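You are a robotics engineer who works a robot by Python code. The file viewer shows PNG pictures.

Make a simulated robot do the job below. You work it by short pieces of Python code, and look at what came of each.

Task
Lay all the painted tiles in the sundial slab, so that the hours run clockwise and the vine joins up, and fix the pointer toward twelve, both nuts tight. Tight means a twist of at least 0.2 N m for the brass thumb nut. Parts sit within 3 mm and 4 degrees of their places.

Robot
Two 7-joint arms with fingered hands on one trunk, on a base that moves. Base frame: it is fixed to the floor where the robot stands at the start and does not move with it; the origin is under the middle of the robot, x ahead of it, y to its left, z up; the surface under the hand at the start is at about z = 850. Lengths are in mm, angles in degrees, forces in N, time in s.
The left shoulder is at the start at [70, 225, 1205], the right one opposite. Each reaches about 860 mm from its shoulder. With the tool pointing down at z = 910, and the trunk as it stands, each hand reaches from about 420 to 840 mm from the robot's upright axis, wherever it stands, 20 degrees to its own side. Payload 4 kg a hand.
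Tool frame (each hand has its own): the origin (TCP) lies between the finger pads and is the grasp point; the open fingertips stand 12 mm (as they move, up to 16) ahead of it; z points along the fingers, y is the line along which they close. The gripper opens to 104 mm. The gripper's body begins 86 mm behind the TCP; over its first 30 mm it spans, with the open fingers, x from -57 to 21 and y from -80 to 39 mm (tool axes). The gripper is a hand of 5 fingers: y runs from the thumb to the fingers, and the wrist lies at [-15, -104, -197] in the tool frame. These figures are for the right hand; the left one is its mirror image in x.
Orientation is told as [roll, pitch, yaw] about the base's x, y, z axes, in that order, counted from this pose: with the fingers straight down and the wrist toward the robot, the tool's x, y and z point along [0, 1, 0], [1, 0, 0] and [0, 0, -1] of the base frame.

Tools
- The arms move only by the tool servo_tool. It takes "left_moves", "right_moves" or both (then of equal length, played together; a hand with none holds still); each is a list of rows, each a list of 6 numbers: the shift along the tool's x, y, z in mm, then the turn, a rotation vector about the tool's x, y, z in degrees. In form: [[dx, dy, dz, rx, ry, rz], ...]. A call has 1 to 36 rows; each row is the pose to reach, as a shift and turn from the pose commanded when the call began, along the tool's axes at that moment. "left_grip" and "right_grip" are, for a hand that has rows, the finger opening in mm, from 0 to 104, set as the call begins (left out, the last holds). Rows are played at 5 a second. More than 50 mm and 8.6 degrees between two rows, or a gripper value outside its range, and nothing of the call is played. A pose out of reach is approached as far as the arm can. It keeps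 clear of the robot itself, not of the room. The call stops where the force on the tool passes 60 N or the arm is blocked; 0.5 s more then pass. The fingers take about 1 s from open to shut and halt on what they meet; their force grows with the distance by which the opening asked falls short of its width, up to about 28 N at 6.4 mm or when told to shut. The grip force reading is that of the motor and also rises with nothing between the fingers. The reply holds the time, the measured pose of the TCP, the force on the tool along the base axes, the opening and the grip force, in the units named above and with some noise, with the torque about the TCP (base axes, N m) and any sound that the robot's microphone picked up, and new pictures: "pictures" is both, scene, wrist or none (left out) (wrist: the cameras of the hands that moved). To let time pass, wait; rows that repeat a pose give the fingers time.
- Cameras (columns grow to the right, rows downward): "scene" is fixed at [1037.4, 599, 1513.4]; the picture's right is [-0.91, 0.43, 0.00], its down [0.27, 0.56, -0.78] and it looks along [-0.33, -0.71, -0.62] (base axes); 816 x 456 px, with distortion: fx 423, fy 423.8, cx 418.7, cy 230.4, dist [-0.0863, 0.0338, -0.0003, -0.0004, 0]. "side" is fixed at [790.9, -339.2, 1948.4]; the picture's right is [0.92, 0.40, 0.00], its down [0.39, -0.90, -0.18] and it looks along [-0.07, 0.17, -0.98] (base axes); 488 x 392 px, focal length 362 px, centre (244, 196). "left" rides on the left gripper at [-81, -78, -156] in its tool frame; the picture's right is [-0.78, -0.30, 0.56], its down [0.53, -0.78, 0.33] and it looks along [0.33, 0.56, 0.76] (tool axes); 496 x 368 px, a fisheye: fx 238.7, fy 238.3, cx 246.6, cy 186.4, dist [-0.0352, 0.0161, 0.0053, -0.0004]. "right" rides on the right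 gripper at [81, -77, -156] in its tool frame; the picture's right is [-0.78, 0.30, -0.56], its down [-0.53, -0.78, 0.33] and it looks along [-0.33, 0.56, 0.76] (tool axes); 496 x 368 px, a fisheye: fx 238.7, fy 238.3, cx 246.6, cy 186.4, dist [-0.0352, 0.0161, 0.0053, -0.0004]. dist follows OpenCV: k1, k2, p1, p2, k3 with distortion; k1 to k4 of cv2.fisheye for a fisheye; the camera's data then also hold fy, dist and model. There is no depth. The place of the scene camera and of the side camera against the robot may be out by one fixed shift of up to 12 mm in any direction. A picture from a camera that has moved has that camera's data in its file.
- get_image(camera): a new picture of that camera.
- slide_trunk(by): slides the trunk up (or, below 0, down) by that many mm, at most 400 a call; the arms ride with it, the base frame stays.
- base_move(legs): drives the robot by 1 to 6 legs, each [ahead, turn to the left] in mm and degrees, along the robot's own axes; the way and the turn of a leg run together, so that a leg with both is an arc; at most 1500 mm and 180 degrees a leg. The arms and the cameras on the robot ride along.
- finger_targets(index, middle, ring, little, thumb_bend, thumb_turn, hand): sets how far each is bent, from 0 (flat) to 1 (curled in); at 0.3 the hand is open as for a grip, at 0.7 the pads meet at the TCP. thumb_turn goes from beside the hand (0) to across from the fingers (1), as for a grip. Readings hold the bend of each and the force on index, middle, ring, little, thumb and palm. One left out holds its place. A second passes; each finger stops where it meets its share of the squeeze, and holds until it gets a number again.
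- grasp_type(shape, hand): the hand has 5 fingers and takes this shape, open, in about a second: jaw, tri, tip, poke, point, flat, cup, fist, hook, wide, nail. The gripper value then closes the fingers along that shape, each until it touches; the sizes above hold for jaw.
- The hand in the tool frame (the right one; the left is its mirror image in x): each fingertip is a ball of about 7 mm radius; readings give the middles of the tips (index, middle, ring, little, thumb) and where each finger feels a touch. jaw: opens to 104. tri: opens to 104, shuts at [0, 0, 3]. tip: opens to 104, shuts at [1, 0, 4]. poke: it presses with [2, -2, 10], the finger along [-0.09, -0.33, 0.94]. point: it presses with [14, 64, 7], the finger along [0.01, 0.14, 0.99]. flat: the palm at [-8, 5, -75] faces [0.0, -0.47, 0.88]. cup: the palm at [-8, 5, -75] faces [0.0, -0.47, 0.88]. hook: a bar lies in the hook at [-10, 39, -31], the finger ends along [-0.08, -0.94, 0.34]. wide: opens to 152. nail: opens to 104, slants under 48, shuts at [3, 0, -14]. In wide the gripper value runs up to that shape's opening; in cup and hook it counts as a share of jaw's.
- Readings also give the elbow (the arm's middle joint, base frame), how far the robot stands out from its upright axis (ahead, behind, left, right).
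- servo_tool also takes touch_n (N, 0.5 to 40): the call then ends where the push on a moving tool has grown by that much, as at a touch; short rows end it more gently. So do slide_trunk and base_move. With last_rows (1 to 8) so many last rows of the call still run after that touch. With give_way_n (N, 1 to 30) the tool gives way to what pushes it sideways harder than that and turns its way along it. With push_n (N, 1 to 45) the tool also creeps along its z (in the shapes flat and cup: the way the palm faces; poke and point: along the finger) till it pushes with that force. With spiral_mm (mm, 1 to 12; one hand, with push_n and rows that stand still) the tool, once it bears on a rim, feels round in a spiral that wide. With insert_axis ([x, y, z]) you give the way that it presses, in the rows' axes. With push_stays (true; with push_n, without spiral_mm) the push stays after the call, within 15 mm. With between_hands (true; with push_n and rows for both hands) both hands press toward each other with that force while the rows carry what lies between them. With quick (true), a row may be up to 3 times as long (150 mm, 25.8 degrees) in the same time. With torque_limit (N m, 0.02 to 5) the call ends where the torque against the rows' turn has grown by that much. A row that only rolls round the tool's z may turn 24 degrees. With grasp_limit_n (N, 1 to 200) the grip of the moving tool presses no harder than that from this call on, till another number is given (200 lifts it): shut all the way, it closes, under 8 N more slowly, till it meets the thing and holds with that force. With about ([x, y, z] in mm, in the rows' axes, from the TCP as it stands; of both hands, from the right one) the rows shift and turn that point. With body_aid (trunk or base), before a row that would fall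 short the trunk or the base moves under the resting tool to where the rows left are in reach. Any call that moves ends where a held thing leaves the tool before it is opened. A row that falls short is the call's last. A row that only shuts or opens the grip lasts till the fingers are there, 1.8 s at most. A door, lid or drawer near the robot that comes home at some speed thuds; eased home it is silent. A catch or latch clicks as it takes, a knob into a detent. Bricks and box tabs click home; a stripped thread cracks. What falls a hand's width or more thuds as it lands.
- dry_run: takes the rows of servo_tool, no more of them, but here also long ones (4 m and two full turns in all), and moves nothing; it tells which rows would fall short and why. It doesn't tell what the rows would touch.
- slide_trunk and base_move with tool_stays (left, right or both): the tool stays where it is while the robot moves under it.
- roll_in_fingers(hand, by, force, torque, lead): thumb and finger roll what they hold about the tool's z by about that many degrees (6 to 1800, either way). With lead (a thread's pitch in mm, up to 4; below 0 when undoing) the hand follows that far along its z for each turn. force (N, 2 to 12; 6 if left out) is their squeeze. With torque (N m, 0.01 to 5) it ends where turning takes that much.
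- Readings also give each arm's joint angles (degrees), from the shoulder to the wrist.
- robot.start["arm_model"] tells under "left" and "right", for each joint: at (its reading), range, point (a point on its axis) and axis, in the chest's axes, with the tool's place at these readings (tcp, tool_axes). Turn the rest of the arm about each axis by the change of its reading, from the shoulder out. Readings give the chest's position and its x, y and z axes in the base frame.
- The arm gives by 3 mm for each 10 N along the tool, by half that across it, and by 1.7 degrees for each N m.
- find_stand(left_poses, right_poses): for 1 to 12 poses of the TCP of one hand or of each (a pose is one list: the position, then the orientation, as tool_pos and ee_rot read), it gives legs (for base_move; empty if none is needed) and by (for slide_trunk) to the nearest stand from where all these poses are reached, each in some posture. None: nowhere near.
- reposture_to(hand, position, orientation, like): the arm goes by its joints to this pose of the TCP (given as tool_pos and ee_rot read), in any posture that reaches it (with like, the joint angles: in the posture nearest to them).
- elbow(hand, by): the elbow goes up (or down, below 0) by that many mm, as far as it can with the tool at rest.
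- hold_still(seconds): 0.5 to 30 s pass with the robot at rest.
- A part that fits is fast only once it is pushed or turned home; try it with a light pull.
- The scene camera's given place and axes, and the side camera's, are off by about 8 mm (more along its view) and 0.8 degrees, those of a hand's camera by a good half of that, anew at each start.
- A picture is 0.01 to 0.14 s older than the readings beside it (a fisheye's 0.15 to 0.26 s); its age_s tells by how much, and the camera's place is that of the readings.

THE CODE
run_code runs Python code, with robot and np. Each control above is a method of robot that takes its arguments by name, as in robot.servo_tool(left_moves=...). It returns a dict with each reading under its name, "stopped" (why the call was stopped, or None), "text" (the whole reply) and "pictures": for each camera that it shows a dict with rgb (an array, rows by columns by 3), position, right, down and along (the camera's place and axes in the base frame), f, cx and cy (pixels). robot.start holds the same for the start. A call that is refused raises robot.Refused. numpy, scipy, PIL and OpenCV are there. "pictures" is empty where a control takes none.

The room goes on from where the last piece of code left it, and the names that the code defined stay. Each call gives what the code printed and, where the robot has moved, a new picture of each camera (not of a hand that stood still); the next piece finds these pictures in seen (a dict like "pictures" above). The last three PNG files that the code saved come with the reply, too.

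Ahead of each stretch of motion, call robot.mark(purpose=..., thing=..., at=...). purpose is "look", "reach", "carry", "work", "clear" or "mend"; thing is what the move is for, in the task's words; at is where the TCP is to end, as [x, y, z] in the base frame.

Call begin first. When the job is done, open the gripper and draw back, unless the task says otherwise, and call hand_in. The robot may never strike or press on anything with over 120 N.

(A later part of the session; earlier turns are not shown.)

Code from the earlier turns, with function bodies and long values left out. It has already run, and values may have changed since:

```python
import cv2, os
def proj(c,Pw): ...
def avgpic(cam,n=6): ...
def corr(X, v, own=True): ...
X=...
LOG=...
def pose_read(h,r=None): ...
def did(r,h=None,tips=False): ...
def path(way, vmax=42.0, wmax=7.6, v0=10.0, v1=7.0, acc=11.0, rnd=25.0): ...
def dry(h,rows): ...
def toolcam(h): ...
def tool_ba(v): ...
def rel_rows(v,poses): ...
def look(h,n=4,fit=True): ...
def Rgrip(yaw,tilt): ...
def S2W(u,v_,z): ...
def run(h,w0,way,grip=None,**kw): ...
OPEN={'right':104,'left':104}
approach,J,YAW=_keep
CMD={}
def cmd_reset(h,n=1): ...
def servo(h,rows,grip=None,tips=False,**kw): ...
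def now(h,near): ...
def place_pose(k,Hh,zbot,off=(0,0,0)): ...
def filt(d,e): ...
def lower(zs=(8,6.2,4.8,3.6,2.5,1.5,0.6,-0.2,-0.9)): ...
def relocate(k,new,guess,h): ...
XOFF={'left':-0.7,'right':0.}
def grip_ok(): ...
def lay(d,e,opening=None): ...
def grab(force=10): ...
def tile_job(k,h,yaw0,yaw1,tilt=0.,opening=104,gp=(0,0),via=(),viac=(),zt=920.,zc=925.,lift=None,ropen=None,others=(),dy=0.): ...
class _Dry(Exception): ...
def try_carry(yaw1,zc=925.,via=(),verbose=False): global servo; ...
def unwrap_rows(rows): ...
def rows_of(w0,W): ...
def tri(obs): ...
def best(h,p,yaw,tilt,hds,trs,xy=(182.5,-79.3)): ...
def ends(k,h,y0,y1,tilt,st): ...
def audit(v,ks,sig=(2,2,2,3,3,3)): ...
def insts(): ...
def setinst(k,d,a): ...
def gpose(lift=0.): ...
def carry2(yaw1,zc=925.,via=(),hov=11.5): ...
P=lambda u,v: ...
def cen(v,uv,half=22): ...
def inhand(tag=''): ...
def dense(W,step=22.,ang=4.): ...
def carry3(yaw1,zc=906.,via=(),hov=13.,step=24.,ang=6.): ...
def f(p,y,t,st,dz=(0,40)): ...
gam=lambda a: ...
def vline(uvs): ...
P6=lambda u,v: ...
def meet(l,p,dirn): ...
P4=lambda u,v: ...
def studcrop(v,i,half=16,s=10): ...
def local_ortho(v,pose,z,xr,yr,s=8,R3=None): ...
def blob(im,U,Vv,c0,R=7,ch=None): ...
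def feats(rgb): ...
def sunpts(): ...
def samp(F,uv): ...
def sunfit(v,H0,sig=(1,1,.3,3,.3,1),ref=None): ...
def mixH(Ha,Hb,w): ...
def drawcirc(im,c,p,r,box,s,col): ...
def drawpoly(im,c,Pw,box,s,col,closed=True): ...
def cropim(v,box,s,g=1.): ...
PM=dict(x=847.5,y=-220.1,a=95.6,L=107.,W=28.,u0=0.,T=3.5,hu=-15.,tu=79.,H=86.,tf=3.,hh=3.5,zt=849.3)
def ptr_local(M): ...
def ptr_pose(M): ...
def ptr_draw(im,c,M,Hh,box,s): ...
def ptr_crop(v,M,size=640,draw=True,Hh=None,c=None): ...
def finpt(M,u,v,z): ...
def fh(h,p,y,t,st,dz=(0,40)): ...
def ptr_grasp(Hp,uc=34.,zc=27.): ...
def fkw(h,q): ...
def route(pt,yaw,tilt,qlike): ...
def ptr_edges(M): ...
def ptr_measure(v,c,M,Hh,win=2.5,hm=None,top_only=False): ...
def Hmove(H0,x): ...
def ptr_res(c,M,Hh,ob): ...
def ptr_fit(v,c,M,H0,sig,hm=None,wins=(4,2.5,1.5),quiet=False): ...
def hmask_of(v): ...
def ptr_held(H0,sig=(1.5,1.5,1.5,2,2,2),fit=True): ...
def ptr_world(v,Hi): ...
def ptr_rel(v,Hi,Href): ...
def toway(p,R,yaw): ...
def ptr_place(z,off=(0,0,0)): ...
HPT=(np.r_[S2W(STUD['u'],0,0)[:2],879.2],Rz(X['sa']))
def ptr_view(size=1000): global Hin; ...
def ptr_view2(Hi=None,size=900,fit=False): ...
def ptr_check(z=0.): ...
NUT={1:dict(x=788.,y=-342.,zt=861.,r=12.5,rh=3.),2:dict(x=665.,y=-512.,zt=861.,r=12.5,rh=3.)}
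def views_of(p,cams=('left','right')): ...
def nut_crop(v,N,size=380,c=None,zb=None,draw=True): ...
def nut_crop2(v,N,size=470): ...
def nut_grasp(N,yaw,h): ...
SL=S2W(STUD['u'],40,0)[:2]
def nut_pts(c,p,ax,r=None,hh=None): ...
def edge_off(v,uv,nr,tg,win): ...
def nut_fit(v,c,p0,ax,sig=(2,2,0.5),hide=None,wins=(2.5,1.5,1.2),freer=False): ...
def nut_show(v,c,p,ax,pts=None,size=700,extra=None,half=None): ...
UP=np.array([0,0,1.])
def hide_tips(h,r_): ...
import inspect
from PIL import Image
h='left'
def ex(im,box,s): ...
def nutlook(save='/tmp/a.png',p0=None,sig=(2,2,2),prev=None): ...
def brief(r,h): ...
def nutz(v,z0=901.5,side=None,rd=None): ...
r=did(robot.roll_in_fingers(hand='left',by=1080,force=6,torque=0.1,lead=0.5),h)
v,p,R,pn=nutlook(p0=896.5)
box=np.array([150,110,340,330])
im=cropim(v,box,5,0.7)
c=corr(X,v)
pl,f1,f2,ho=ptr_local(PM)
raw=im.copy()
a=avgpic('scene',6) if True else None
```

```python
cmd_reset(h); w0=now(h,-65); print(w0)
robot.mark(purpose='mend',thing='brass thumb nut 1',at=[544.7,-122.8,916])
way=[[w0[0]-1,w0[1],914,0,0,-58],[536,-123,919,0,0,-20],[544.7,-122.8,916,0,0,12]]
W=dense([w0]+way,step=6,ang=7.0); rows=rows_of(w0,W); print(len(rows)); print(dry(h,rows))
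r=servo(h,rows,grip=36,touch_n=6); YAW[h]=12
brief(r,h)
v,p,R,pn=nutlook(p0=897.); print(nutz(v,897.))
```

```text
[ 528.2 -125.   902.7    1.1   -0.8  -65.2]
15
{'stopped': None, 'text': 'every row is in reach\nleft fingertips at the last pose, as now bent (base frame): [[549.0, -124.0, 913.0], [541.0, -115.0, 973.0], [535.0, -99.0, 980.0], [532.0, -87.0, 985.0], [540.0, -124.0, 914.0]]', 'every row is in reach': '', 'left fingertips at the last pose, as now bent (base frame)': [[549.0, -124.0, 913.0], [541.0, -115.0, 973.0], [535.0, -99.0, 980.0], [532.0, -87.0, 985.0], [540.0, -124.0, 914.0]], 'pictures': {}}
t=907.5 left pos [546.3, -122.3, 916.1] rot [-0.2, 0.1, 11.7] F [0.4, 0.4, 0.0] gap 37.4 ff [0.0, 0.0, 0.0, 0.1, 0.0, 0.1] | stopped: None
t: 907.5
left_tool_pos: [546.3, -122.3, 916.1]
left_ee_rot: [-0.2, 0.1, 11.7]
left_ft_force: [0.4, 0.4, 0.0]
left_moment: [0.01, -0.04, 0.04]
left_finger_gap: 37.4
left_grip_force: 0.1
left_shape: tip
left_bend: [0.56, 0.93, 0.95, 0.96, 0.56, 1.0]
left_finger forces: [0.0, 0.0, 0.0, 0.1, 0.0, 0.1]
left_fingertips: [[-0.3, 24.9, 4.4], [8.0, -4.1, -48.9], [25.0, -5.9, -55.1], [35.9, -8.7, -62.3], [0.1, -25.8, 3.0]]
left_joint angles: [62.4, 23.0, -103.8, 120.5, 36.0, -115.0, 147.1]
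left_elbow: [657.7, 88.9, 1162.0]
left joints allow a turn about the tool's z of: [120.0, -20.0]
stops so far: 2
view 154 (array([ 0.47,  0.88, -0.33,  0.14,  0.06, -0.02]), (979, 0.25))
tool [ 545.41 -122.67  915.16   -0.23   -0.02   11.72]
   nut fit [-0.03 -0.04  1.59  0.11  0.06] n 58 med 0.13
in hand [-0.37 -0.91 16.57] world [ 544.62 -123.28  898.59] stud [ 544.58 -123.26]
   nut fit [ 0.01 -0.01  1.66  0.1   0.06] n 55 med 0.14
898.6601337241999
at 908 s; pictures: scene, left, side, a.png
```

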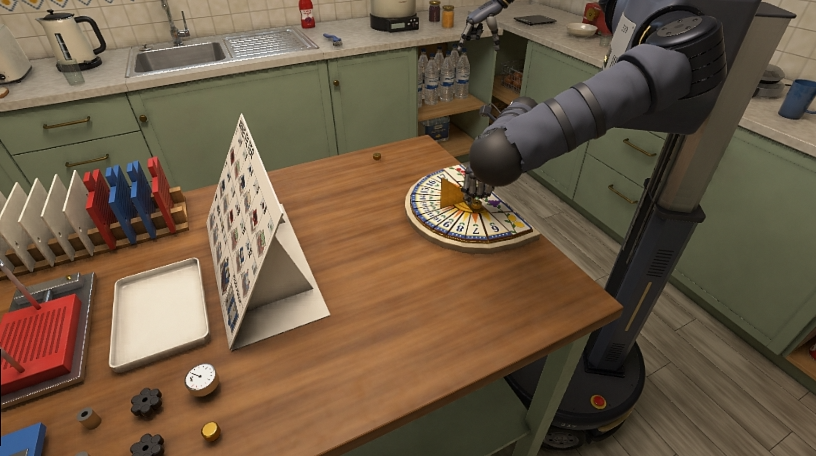

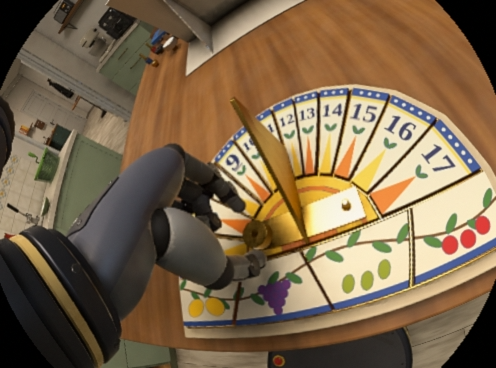

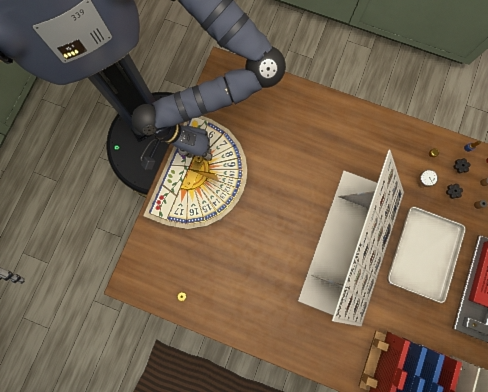

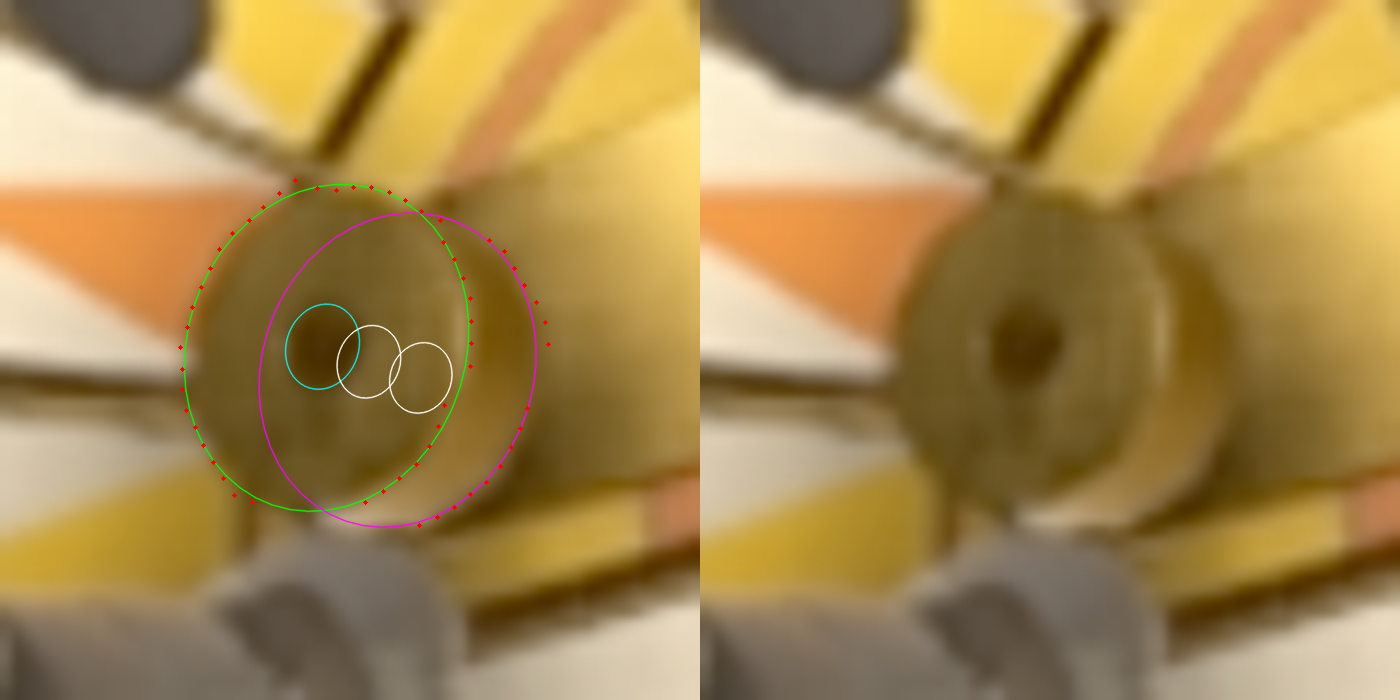

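```python
Rg=Rgrip(12,0); pt=np.r_[SL,0]-Rg@np.array([-0.6,0.3,0])
poses=[(np.array([pt[0],pt[1],z]),Rg) for z in [912.5,908.5,904.5,902,900.5,899.8]]
rows=rel_rows(v,poses); print(np.round(rows[-1],2))
robot.mark(purpose='mend',thing='brass thumb nut 1',at=[round(pt[0],1),round(pt[1],1),900])
r=servo(h,rows,touch_n=3)
v,p,R,pn=nutlook(p0=898.6,sig=(0.3,0.3,0.3))
def tipdraw(v,h,rd,save='/tmp/b.png'):
    tc=toolcam(h); uv=proj(tc,np.array([[0,0,3.]]))[0]; box=np.r_[uv.astype(int)-45,uv.astype(int)+45]; s=9; im=cropim(v,box,s,0.65)
    for i in (0,4):
        q=np.array(rd[h+'_fingertips'][i]); a=proj(tc,q[None])[0]; rr=239*7/np.linalg.norm(q-np.array(tc['position']))
        cv2.circle(im,tuple(((a-box[:2]+.5)*s).round().astype(int)),int(rr*s),(0,255,0),1)
    Image.fromarray(im).save(save)
tipdraw(v,h,r)
```

```text
[ 0.25 -1.25 15.36  0.02  0.23 -0.28]
t=910.0 left pos [543.7, -122.6, 901.0] rot [0.2, -0.2, 12.2] F [0.3, -0.3, 0.3] gap 37.4 ff [0.0, 0.0, 0.0, 0.0, 0.0, 0.0] | stopped: None
view 155 (array([ 0.32,  0.14,  0.03,  0.01, -0.02,  0.02]), (991, 0.22))
tool [ 543.57 -122.69  900.24    0.24   -0.28   12.14]
   nut fit [-0.03 -0.12  0.08  0.07  0.17] n 49 med 0.09
in hand [-0.81  0.98  1.56] world [ 544.7  -123.27  898.68] stud [ 544.58 -123.26]
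at 911 s; pictures: scene, left, side, a.png, b.png
```

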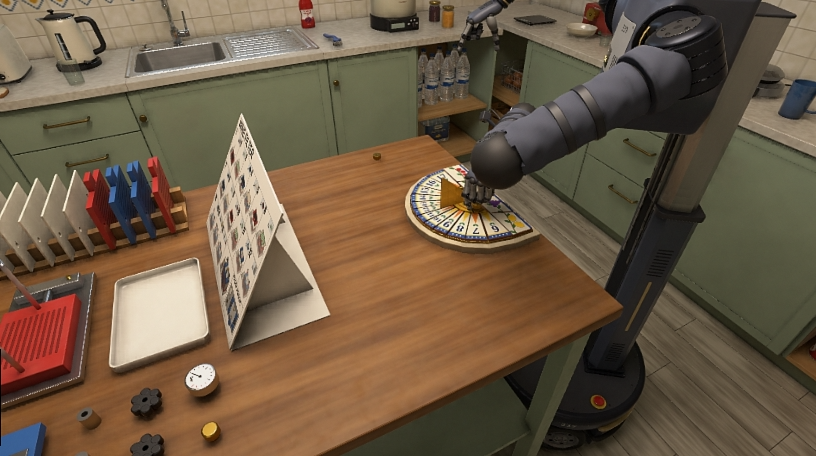

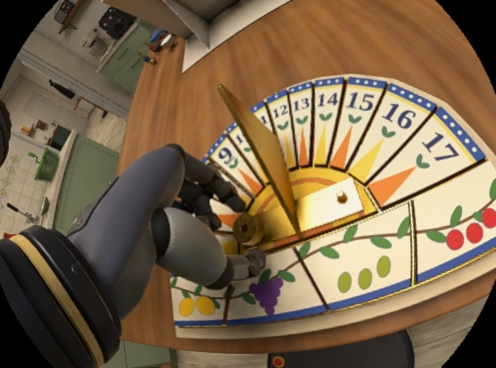

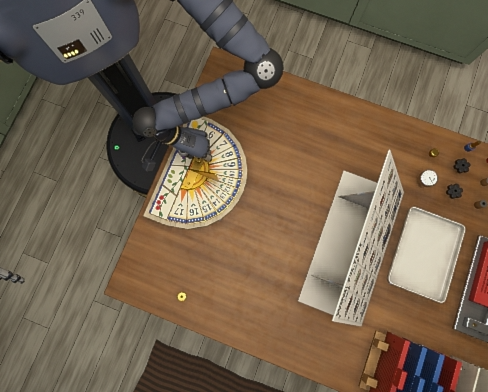

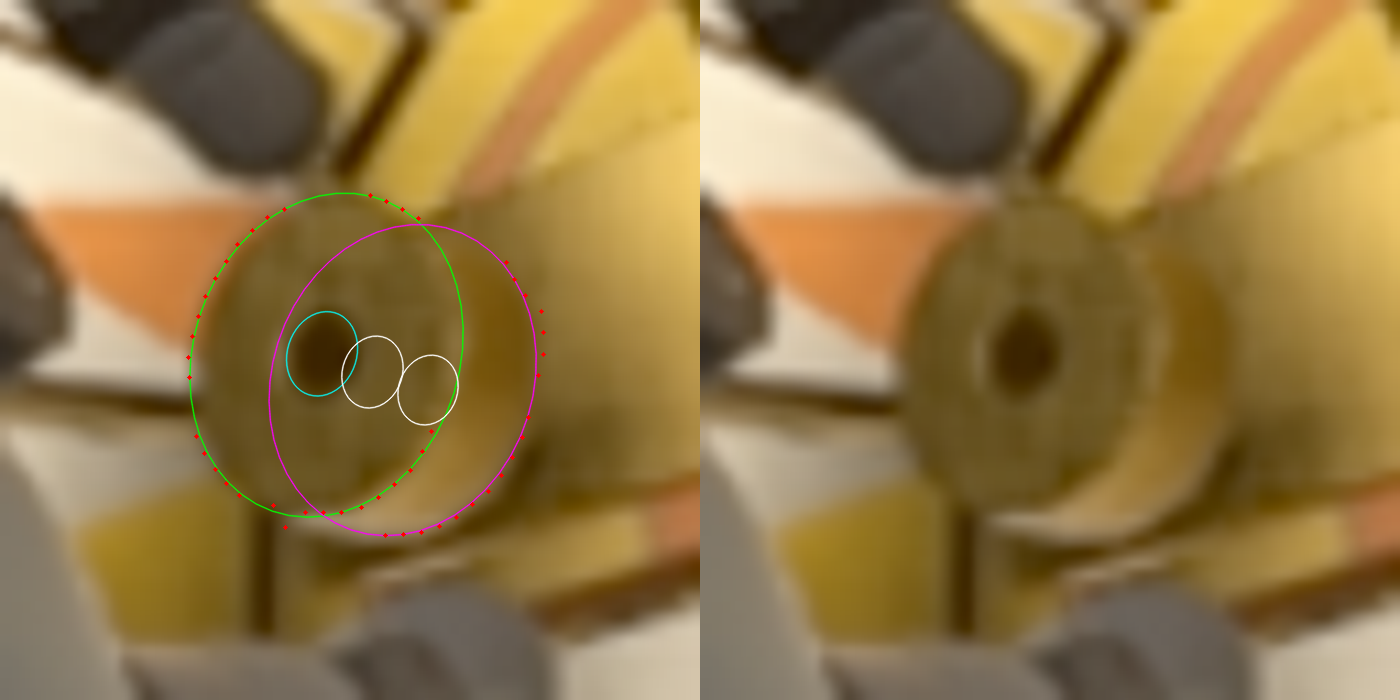

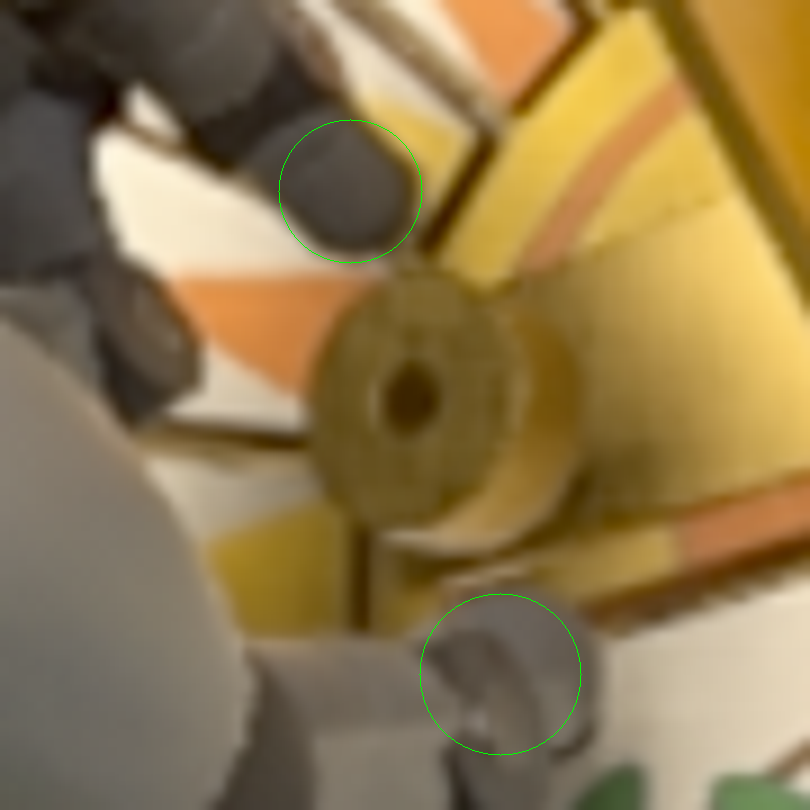

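```python
robot.mark(purpose='reach',thing='brass thumb nut 1',at=[544.4,-122.6,898.6])
r=servo(h,[[-0.2,0.6,1.2,0,0,0],[-0.3,0.7,2.3,0,0,0]],touch_n=3)
print(r['left_ft_force'],r['left_finger forces'])
r=servo(h,[[0]*6]*4,grip=0,grasp_limit_n=200)
brief(r,h)
v,p,R,pn=nutlook(p0=898.6,sig=(0.3,0.3,0.3))
```

```text
t=911.9 left pos [544.3, -123.3, 898.4] rot [0.2, -0.2, 12.2] F [0.6, -1.3, 0.0] gap 37.4 ff [0.0, 0.0, 0.0, 0.0, 0.1, 0.0] | stopped: None
[0.6, -1.3, 0.0] [0.0, 0.0, 0.0, 0.0, 0.1, 0.0]
t=913.9 left pos [544.1, -123.3, 897.8] rot [0.2, -0.1, 12.3] F [-1.5, 1.0, -0.3] gap 17.9 ff [24.4, 0.1, 0.1, 0.0, 25.4, 0.0] | stopped: None
t: 913.9
left_tool_pos: [544.1, -123.3, 897.8]
left_ee_rot: [0.2, -0.1, 12.3]
left_ft_force: [-1.5, 1.0, -0.3]
left_mean force: [-0.57, 0.17, -0.09]
left_moment: [0.03, 0.01, 0.1]
left_finger_gap: 17.9
left_grip_force: 28.3
left_shape: tip
left_bend: [0.63, 0.98, 1.0, 1.0, 0.63, 1.0]
left_finger forces: [24.4, 0.1, 0.1, 0.0, 25.4, 0.0]
left_fingertips: [[0.2, 15.8, 2.8], [7.9, -3.0, -55.0], [24.1, -7.4, -63.3], [36.4, -7.6, -68.0], [-0.9, -15.2, 2.2]]
left_touch: [[-1.1, 11.5, 3.5], -, -, -, [-0.2, -9.9, 1.7]]
left_joint angles: [60.5, 22.1, -104.8, 117.9, 34.4, -114.1, 147.3]
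left_elbow: [655.8, 84.0, 1153.2]
left joints allow a turn about the tool's z of: [120.0, -20.0]
stops so far: 2
view 156 (array([ 0.32,  0.11, -0.02,  0.02, -0.04,  0.05]), (1006, 0.23))
tool [ 543.4  -122.85  897.66    0.25   -0.32   12.27]
   nut fit [-0.18  0.09 -0.13  0.06 -0.01] n 28 med 0.18
in hand [-0.83  0.98 -0.82] world [ 544.53 -123.45  898.47] stud [ 544.58 -123.26]
at 915 s; pictures: scene, left, side, a.png
```

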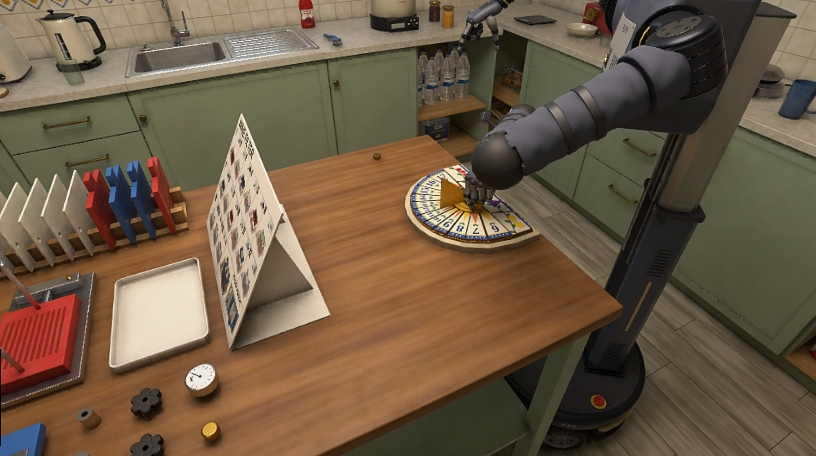

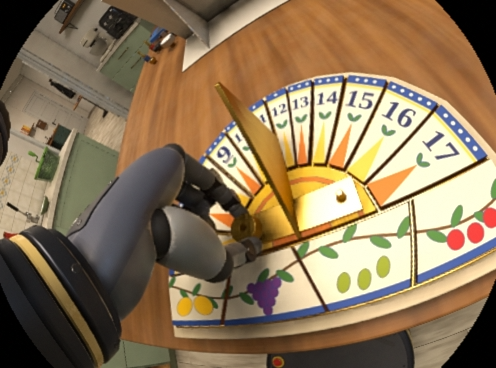

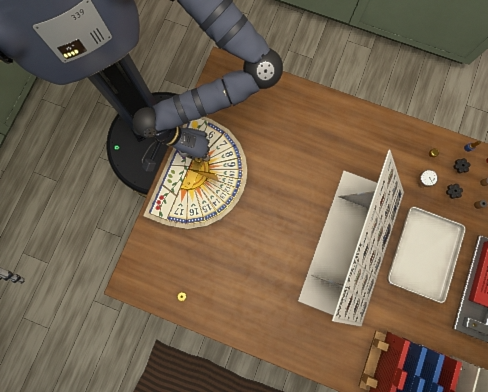

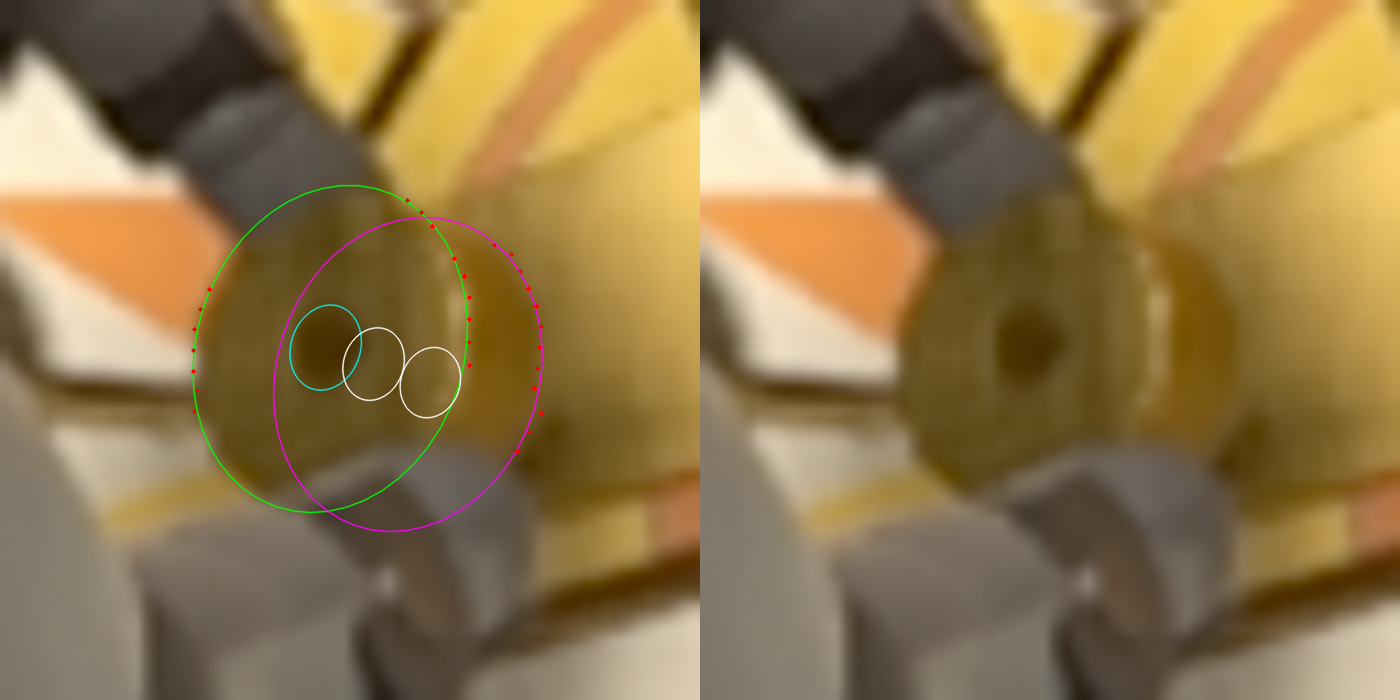

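```python
def moment(h,n=6):
    M=[];F=[]
    for i in range(n):
        r_=robot.hold_still(seconds=0.5); M.append(r_[h+'_moment']); F.append(r_[h+'_mean force'])
    M=np.array(M); print('moment z',M[:,2],'mean',M.mean(0).round(3),'F',np.mean(F,0).round(2)); return M.mean(0)
m0=moment(h,4)
robot.mark(purpose='work',thing='brass thumb nut 1',at=[544.1,-123.3,897.8])
rows=[[0,0,0,0,0,a] for a in np.arange(1,31)*1.0]
r=servo(h,rows,torque_limit=float(np.clip(0.3-m0[2],0.2,0.3)),about=[-0.7,0.9,0])
brief(r,h)
m1=moment(h,4)
```

```text
moment z [0.1  0.12 0.08 0.07] mean [0.015 0.002 0.092] F [-1.84  0.83 -0.13]
t=925.4 left pos [545.2, -122.1, 896.7] rot [0.3, 0.0, -16.9] F [-0.6, 1.3, 0.5] gap 17.8 ff [28.1, 0.0, 0.0, 0.0, 28.8, 0.0] | stopped: None
t: 925.4
left_tool_pos: [545.2, -122.1, 896.7]
left_ee_rot: [0.3, 0.0, -16.9]
left_ft_force: [-0.6, 1.3, 0.5]
left_moment: [0.01, 0.0, 0.29]
left_finger_gap: 17.8
left_grip_force: 28.4
left_shape: tip
left_bend: [0.63, 1.0, 1.0, 1.0, 0.63, 1.0]
left_finger forces: [28.1, 0.0, 0.0, 0.0, 28.8, 0.0]
left_fingertips: [[0.2, 15.8, 2.8], [9.1, -2.1, -59.4], [25.1, -5.1, -64.7], [37.3, -5.7, -71.0], [-2.2, -14.8, 0.8]]
left_touch: [[-0.3, 12.5, 2.8], -, -, -, [-0.6, -11.6, 2.2]]
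left_joint angles: [68.7, 27.8, -116.7, 125.8, 23.1, -97.6, 129.0]
left_elbow: [676.9, 107.8, 1193.1]
left joints allow a turn about the tool's z of: [90.0, -50.0]
stops so far: 2
moment z [0.3  0.3  0.26 0.31] mean [ 0.01  -0.013  0.292] F [-0.86  0.7   0.04]
at 928 s; pictures: scene, left, side
```

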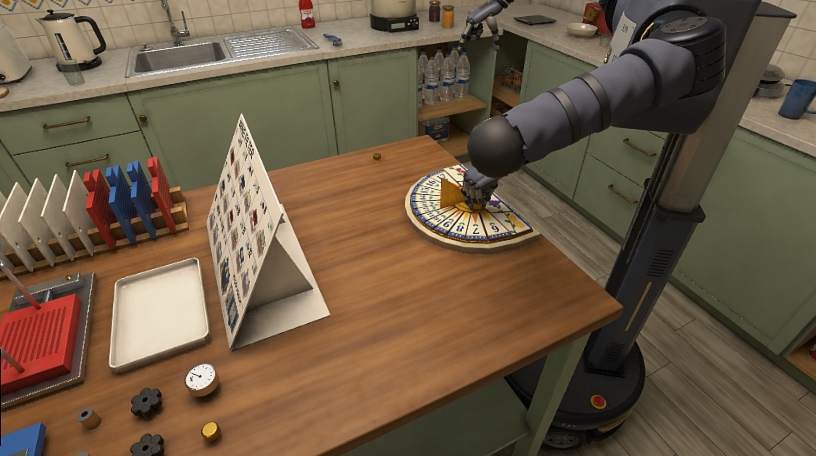

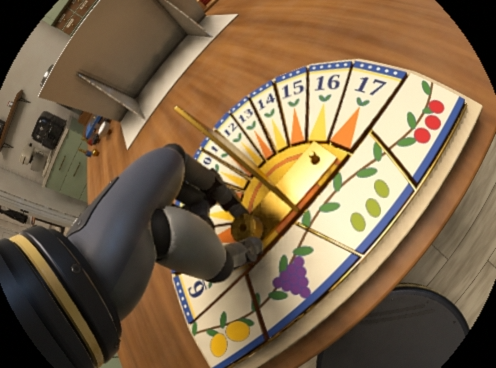

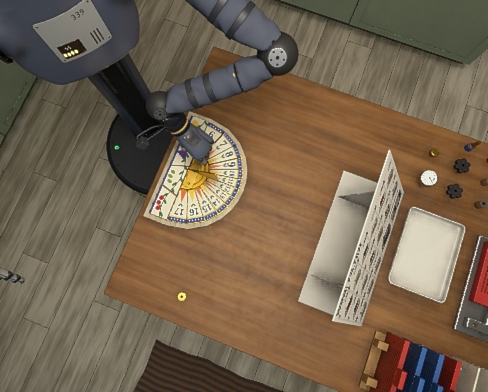

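```python
print(NUT, XOFF)
YAW['left']=-17
wl=now('left',-17); wr=now('right',-20.8); print(wl,wr,LOG[-1]['right_tool_pos'])
wayL=[wl,[wl[0],wl[1]+2,975,0,0,-15],[570,-20,1030,0,0,-8],[590,190,1040,0,0,0]]
WL=path(wayL); print(len(WL)); print(dry('left',rows_of(wl,WL))['text'])
wayR=[wr,[520,-540,1040,0,0,-10],[655,-514,950,0,0,0],[664,-512,905,0,0,0]]
WR=path(wayR); print(len(WR)); print(dry('right',rows_of(wr,WR))['text'])
wayR2=wayR+[[664,-512,865,0,0,0],[664,-512,925,0,0,0],[560,-240,960,0,0,0],[547.4,-203.2,930,0,0,5],[547.4,-203.2,897,0,0,10],[547.4,-203.2,897,0,0,-25]]
print(dry('right',rows_of(wr,np.array(wayR2[1:],float)))['text'])
```

```text
(wl0, wayl, wr0, wayr, **kw)
{1: {'x': np.float64(787.7262611005181), 'y': np.float64(-342.98997547564795), 'zt': 863.0, 'r': 13.0, 'rh': 3.4}, 2: {'x': np.float64(664.0964044122434), 'y': np.float64(-512.3086531981868), 'zt': 863.0, 'r': 13.0, 'rh': 3.4}} {'left': -0.7, 'right': 0.0}
[ 544.81998801 -122.64832182  897.87599259    0.20152846    0.0231152   -17.64899095] [ 297.8 -560.3 1128.5    0.3    0.1  -21. ] [298.5, -559.4, 1128.8]
14
left hand would fall short: row 6, 7, 8, 9, 10, 11, 12, 13, 14 (row 6: joint 4 at its end (1 is at the shoulder); short by 33.0 mm and 2.0 degrees; the last pose is in reach with the trunk moved by -300.0 mm; with body_aid the robot looks for a place from which the rows are in reach)
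left fingertips at the last pose, as now bent (base frame): [[607.0, 191.0, 1036.0], [589.0, 200.0, 1098.0], [587.0, 216.0, 1104.0], [585.0, 228.0, 1110.0], [575.0, 191.0, 1038.0]]
16
every row is in reach
right fingertips at the last pose, as now bent (base frame): [[723.0, -511.0, 903.0], [661.0, -520.0, 953.0], [658.0, -536.0, 960.0], [657.0, -547.0, 967.0], [606.0, -511.0, 904.0]]
every row is in reach
right fingertips at the last pose, as now bent (base frame): [[600.0, -227.0, 895.0], [540.0, -209.0, 945.0], [530.0, -222.0, 952.0], [525.0, -232.0, 959.0], [494.0, -178.0, 896.0]]
at 930 s; pictures: scene, right, left, side
```

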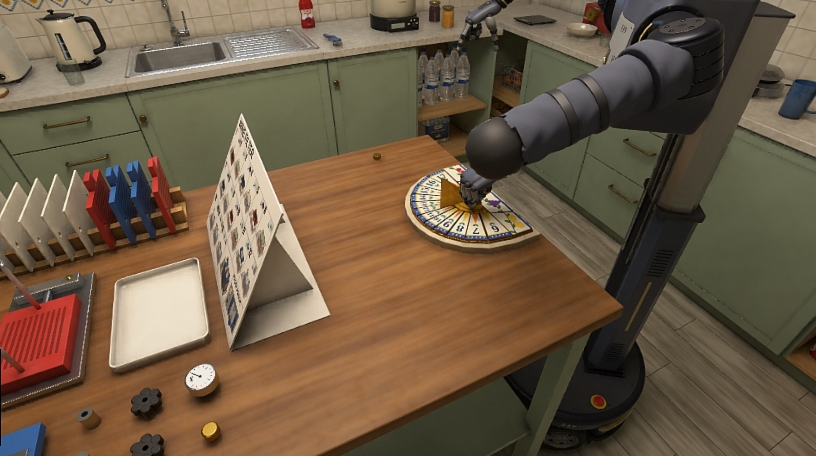

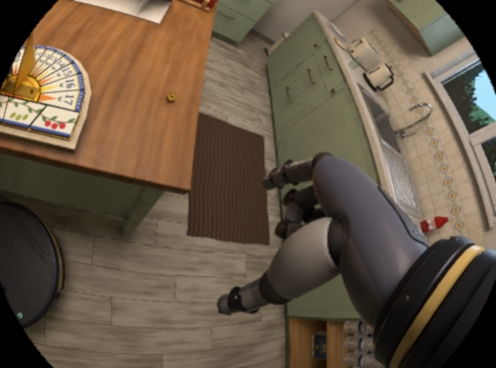

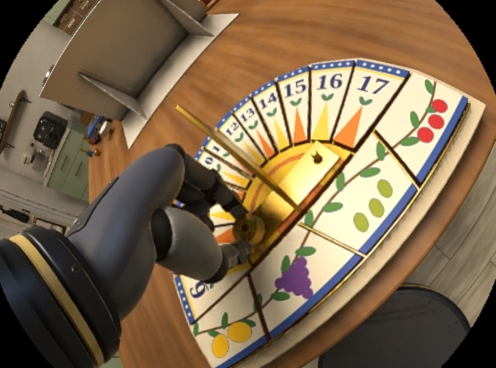

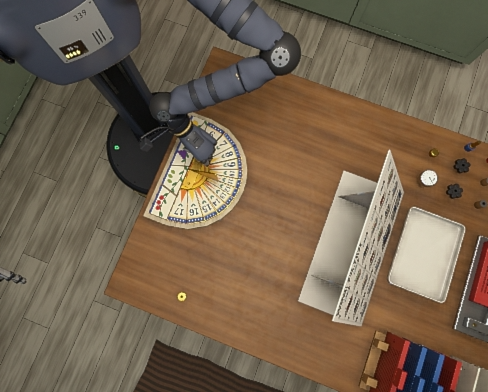

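```python
r=did(robot.hold_still(seconds=0.5),'left'); brief(r,'left')
for wayL in ([wl,[wl[0]+3,wl[1]+2,950,0,0,-15],[660,-20,1000,0,0,-10],[760,170,1020,0,0,5]],
             [wl,[wl[0]+3,wl[1]+2,945,0,0,-15],[650,-10,975,0,0,-10],[760,200,1000,0,0,10]]):
    WL=path(wayL); print(len(WL)); print(dry('left',rows_of(wl,WL))['text'])
```

```text
t=932.9 left pos [555.3, -121.5, 896.7] rot [0.2, -0.5, -17.0] F [17.5, 0.3, -0.1] gap 5.7 ff [28.8, 0.0, 0.0, 0.0, 0.1, 0.0] | stopped: None
t: 932.9
left_tool_pos: [555.3, -121.5, 896.7]
left_ee_rot: [0.2, -0.5, -17.0]
left_ft_force: [17.5, 0.3, -0.1]
left_mean force: [17.63, -0.18, -1.33]
left_moment: [0.01, -0.03, 0.08]
left_finger_gap: 5.7
left_grip_force: 28.1
left_shape: tip
left_bend: [0.71, 1.0, 1.0, 1.0, 0.75, 1.0]
left_finger forces: [28.8, 0.0, 0.0, 0.0, 0.1, 0.0]
left_fingertips: [[-2.7, 5.4, 1.3], [9.3, -1.0, -59.4], [25.1, -5.1, -64.7], [37.3, -5.7, -71.0], [7.3, 9.6, -6.1]]
left_touch: [[-1.9, 5.0, -1.1], -, -, -, -]
left_joint angles: [69.2, 28.7, -116.9, 125.5, 22.3, -96.7, 128.4]
left_elbow: [678.3, 113.7, 1195.6]
stops so far: 2
15
every row is in reach
left fingertips at the last pose, as now bent (base frame): [[766.0, 169.0, 1017.0], [759.0, 179.0, 1078.0], [755.0, 195.0, 1084.0], [752.0, 207.0, 1090.0], [770.0, 178.0, 1025.0]]
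15
every row is in reach
left fingertips at the last pose, as now bent (base frame): [[766.0, 199.0, 997.0], [759.0, 209.0, 1058.0], [753.0, 224.0, 1064.0], [749.0, 236.0, 1070.0], [770.0, 209.0, 1005.0]]
at 933 s; pictures: scene, left, side
```

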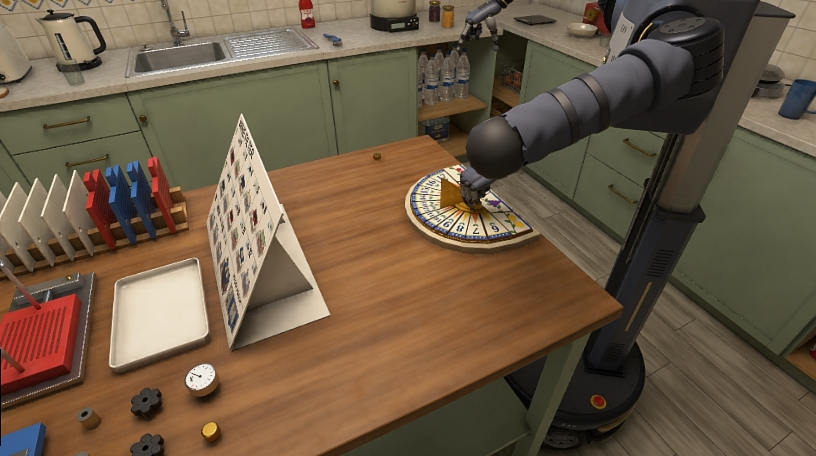

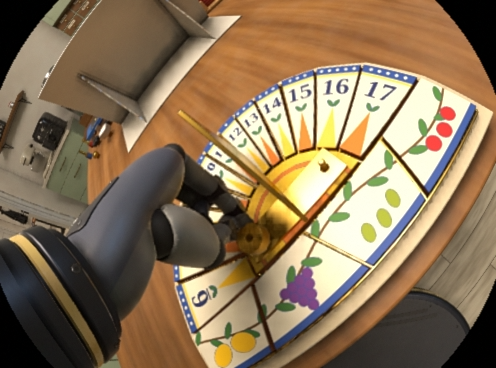

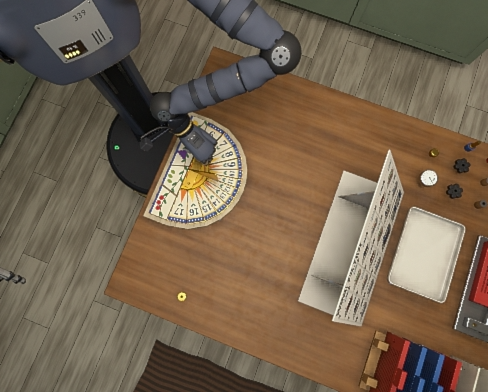

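```python
cmd_reset('left'); wl=now('left',-17)
robot.mark(purpose='clear',thing='brass thumb nut 1',at=[760,170,1020])
wayL=[wl,[wl[0],wl[1]+2,950,0,0,-15],[660,-20,1000,0,0,-10],[760,170,1020,0,0,5]]
WL=path(wayL); WL=np.vstack([wl+[0,0,2,0,0,0],WL]); rows=rows_of(wl,WL); print(np.round(rows[:4],1))
t_=dry('left',rows)['text']; assert t_.startswith('every'),t_
r=servo('left',rows,grip=45); YAW['left']=5
brief(r,'left'); print(moment('left',4))
```

```text
[[  0.    0.   -2.    0.    0.    0. ]
 [  0.3  -0.   -7.5   0.1  -0.   -0.3]
 [  0.9  -0.1 -23.2   0.2  -0.1  -0.9]
 [  5.4   1.9 -46.2   0.4  -0.2  -1.8]]
t=937.3 left pos [753.5, 166.9, 1019.8] rot [-0.1, 0.5, 4.1] F [-0.2, 0.9, -0.9] gap 45.8 ff [0.0, 0.0, 0.0, 0.0, 0.1, 0.0] | stopped: None
   (command track reset) [-6.5 -3.1 -0.2] [-0.1  0.5 -0.9]
t: 937.3
left_tool_pos: [753.5, 166.9, 1019.8]
left_ee_rot: [-0.1, 0.5, 4.1]
left_ft_force: [-0.2, 0.9, -0.9]
left_moment: [-0.02, -0.02, -0.01]
left_finger_gap: 45.8
left_grip_force: 0.1
left_shape: tip
left_bend: [0.53, 0.93, 0.95, 0.96, 0.53, 1.0]
left_finger forces: [0.0, 0.0, 0.0, 0.0, 0.1, 0.0]
left_fingertips: [[-0.1, 28.5, 3.5], [9.4, -4.2, -46.9], [25.4, -6.8, -55.8], [35.7, -7.6, -62.3], [0.1, -30.3, 3.6]]
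left_joint angles: [87.7, 100.3, -108.5, 132.9, 37.9, -68.3, 86.8]
left_elbow: [531.3, 446.6, 1306.6]
left joints allow a turn about the tool's z of: [240.0, -90.0]
stops so far: 2
moment z [ 0.    0.    0.   -0.01] mean [ 0.005  0.005 -0.002] F [-0.14  0.03  0.34]
[ 0.005   0.005  -0.0025]
at 940 s; pictures: scene, right, left, side
```

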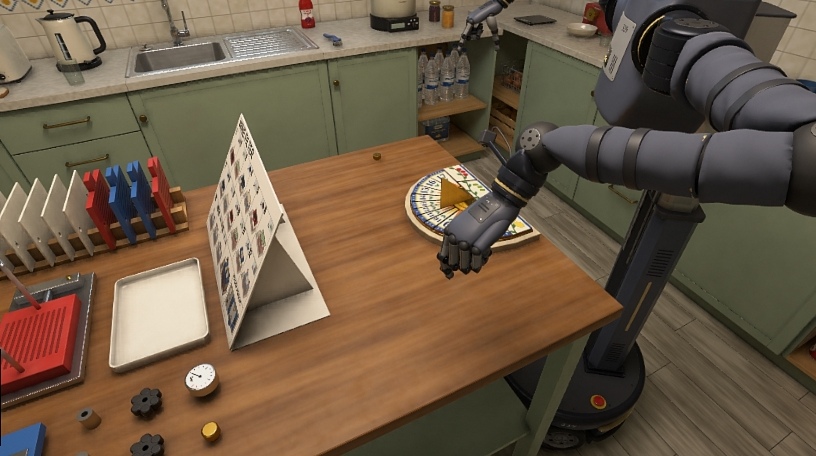

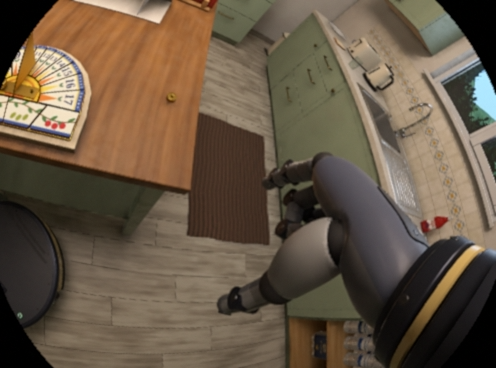

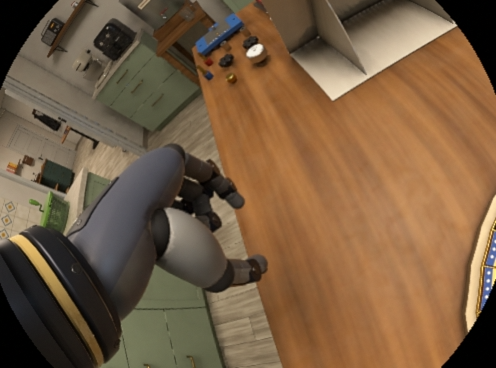

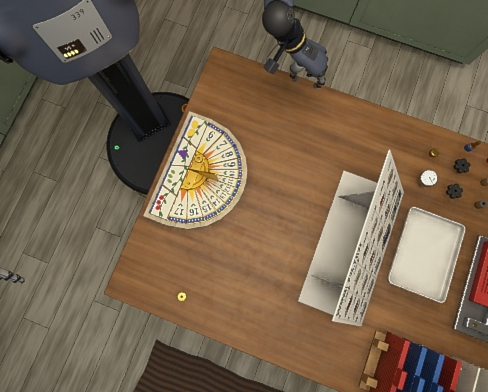

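```python
h='right'
r=did(robot.hold_still(seconds=0.5),h); cmd_reset(h); wr=now(h,-20.8)
robot.mark(purpose='reach',thing='brass thumb nut 2',at=[664,-512,897])
r=run(h,wr,[[520,-540,1040,0,0,-10],[655,-514,950,0,0,0],[664,-512,897,0,0,0]],40); YAW[h]=0; OPEN[h]=40
brief(r,h)
v=look(h); c=corr(X,v); p,R=tool_ba(v); print(toway(p,R,0).round(2))
```

```text
t=942.4 right pos [298.6, -560.1, 1127.2] rot [0.3, 0.1, -20.8] F [-0.3, -1.0, -0.4] gap 90.4 ff [0.0, 0.1, 0.0, 0.0, 0.0, 0.0] | stopped: None
t=946.2 right pos [664.9, -512.5, 897.8] rot [-0.2, -0.1, -0.2] F [0.4, -0.1, 0.1] gap 38.9 ff [0.0, 0.0, 0.1, 0.0, 0.0, 0.0] | stopped: None
   rows 16 q [56.3, 22.1, -59.8, 53.0, 65.0, -46.8, -15.0] elbow [263.9, -451.1, 1146.6]
t: 946.2
right_tool_pos: [664.9, -512.5, 897.8]
right_ee_rot: [-0.2, -0.1, -0.2]
right_ft_force: [0.4, -0.1, 0.1]
right_moment: [0.0, 0.0, 0.0]
right_finger_gap: 38.9
right_grip_force: 0.1
right_shape: tip
right_bend: [0.54, 0.93, 0.95, 0.96, 0.55, 1.0]
right_finger forces: [0.0, 0.0, 0.1, 0.0, 0.0, 0.0]
right_fingertips: [[0.3, 27.8, 4.3], [-9.2, -3.9, -47.8], [-24.0, -6.5, -54.8], [-36.2, -8.1, -62.1], [0.1, -28.4, 3.0]]
right_joint angles: [56.3, 22.1, -59.8, 53.0, 65.0, -46.8, -15.0]
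right_elbow: [263.9, -451.1, 1146.6]
right joints allow a turn about the tool's z of: [100.0, -30.0]
stops so far: 2
view 157 [ 0.76  0.31 -2.35  0.02  0.06 -0.14] (70, 0.11)
[ 663.6  -512.26  899.85   -0.29   -0.18   -0.06]
at 946 s; pictures: scene, right, side
```

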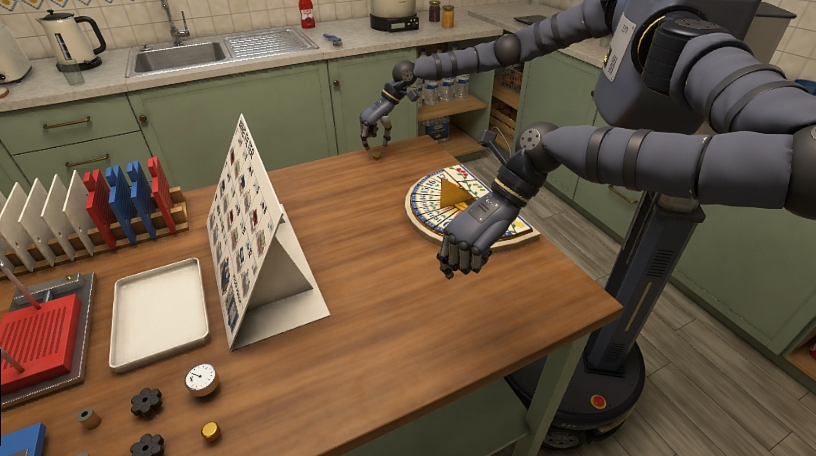

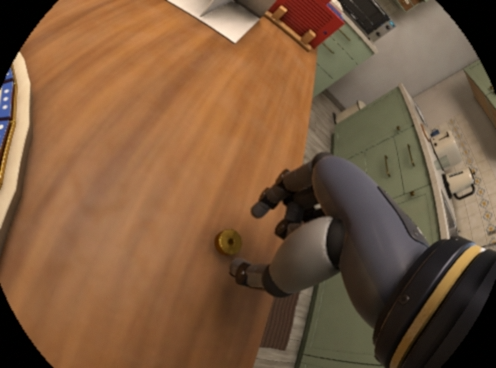

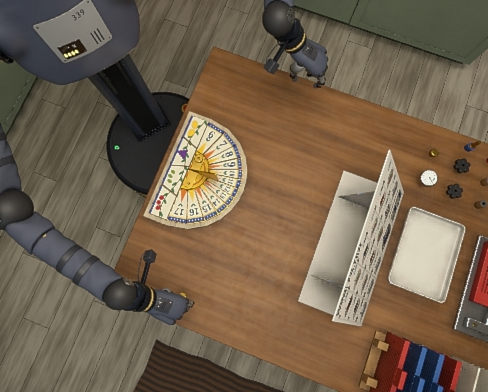

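```python
tc=toolcam(h); pr,Rr=pose_read(h,LOG[-1]); pr=(pr+CMD[h][0])/2
p0=Rr.T@(np.array([664.1,-512.3,863.])-pr); ax=Rr.T@UP; print(p0)
pn,pts,x=nut_fit(v,tc,p0,ax,(3,3,0.4),hide_tips(h,LOG[-1]),wins=(3.5,2.5,1.5,1.2))
print('tool',pn.round(2),'world',(pr+Rr@pn).round(2))
pn2,_,x=nut_fit(v,tc,pn,ax,(3,3,5),hide_tips(h,LOG[-1])); print('free z',pn2.round(2))
Image.fromarray(nut_show(v,tc,pn,ax,pts,700)).save('/tmp/a.png')
tipdraw(v,h,LOG[-1])
```

```text
[ 0.19376482 -0.63564578 34.59847771]
   nut fit [ 1.17 -0.63  0.   -0.02  0.16] n 65 med 0.23
tool [ 1.36 -0.01 34.59] world [ 664.73 -511.14  863.  ]
   nut fit [ 0.09  0.07  0.19 -0.03  0.15] n 65 med 0.22
free z [ 1.45 -0.08 34.4 ]
at 946 s; pictures: a.png, b.png
```

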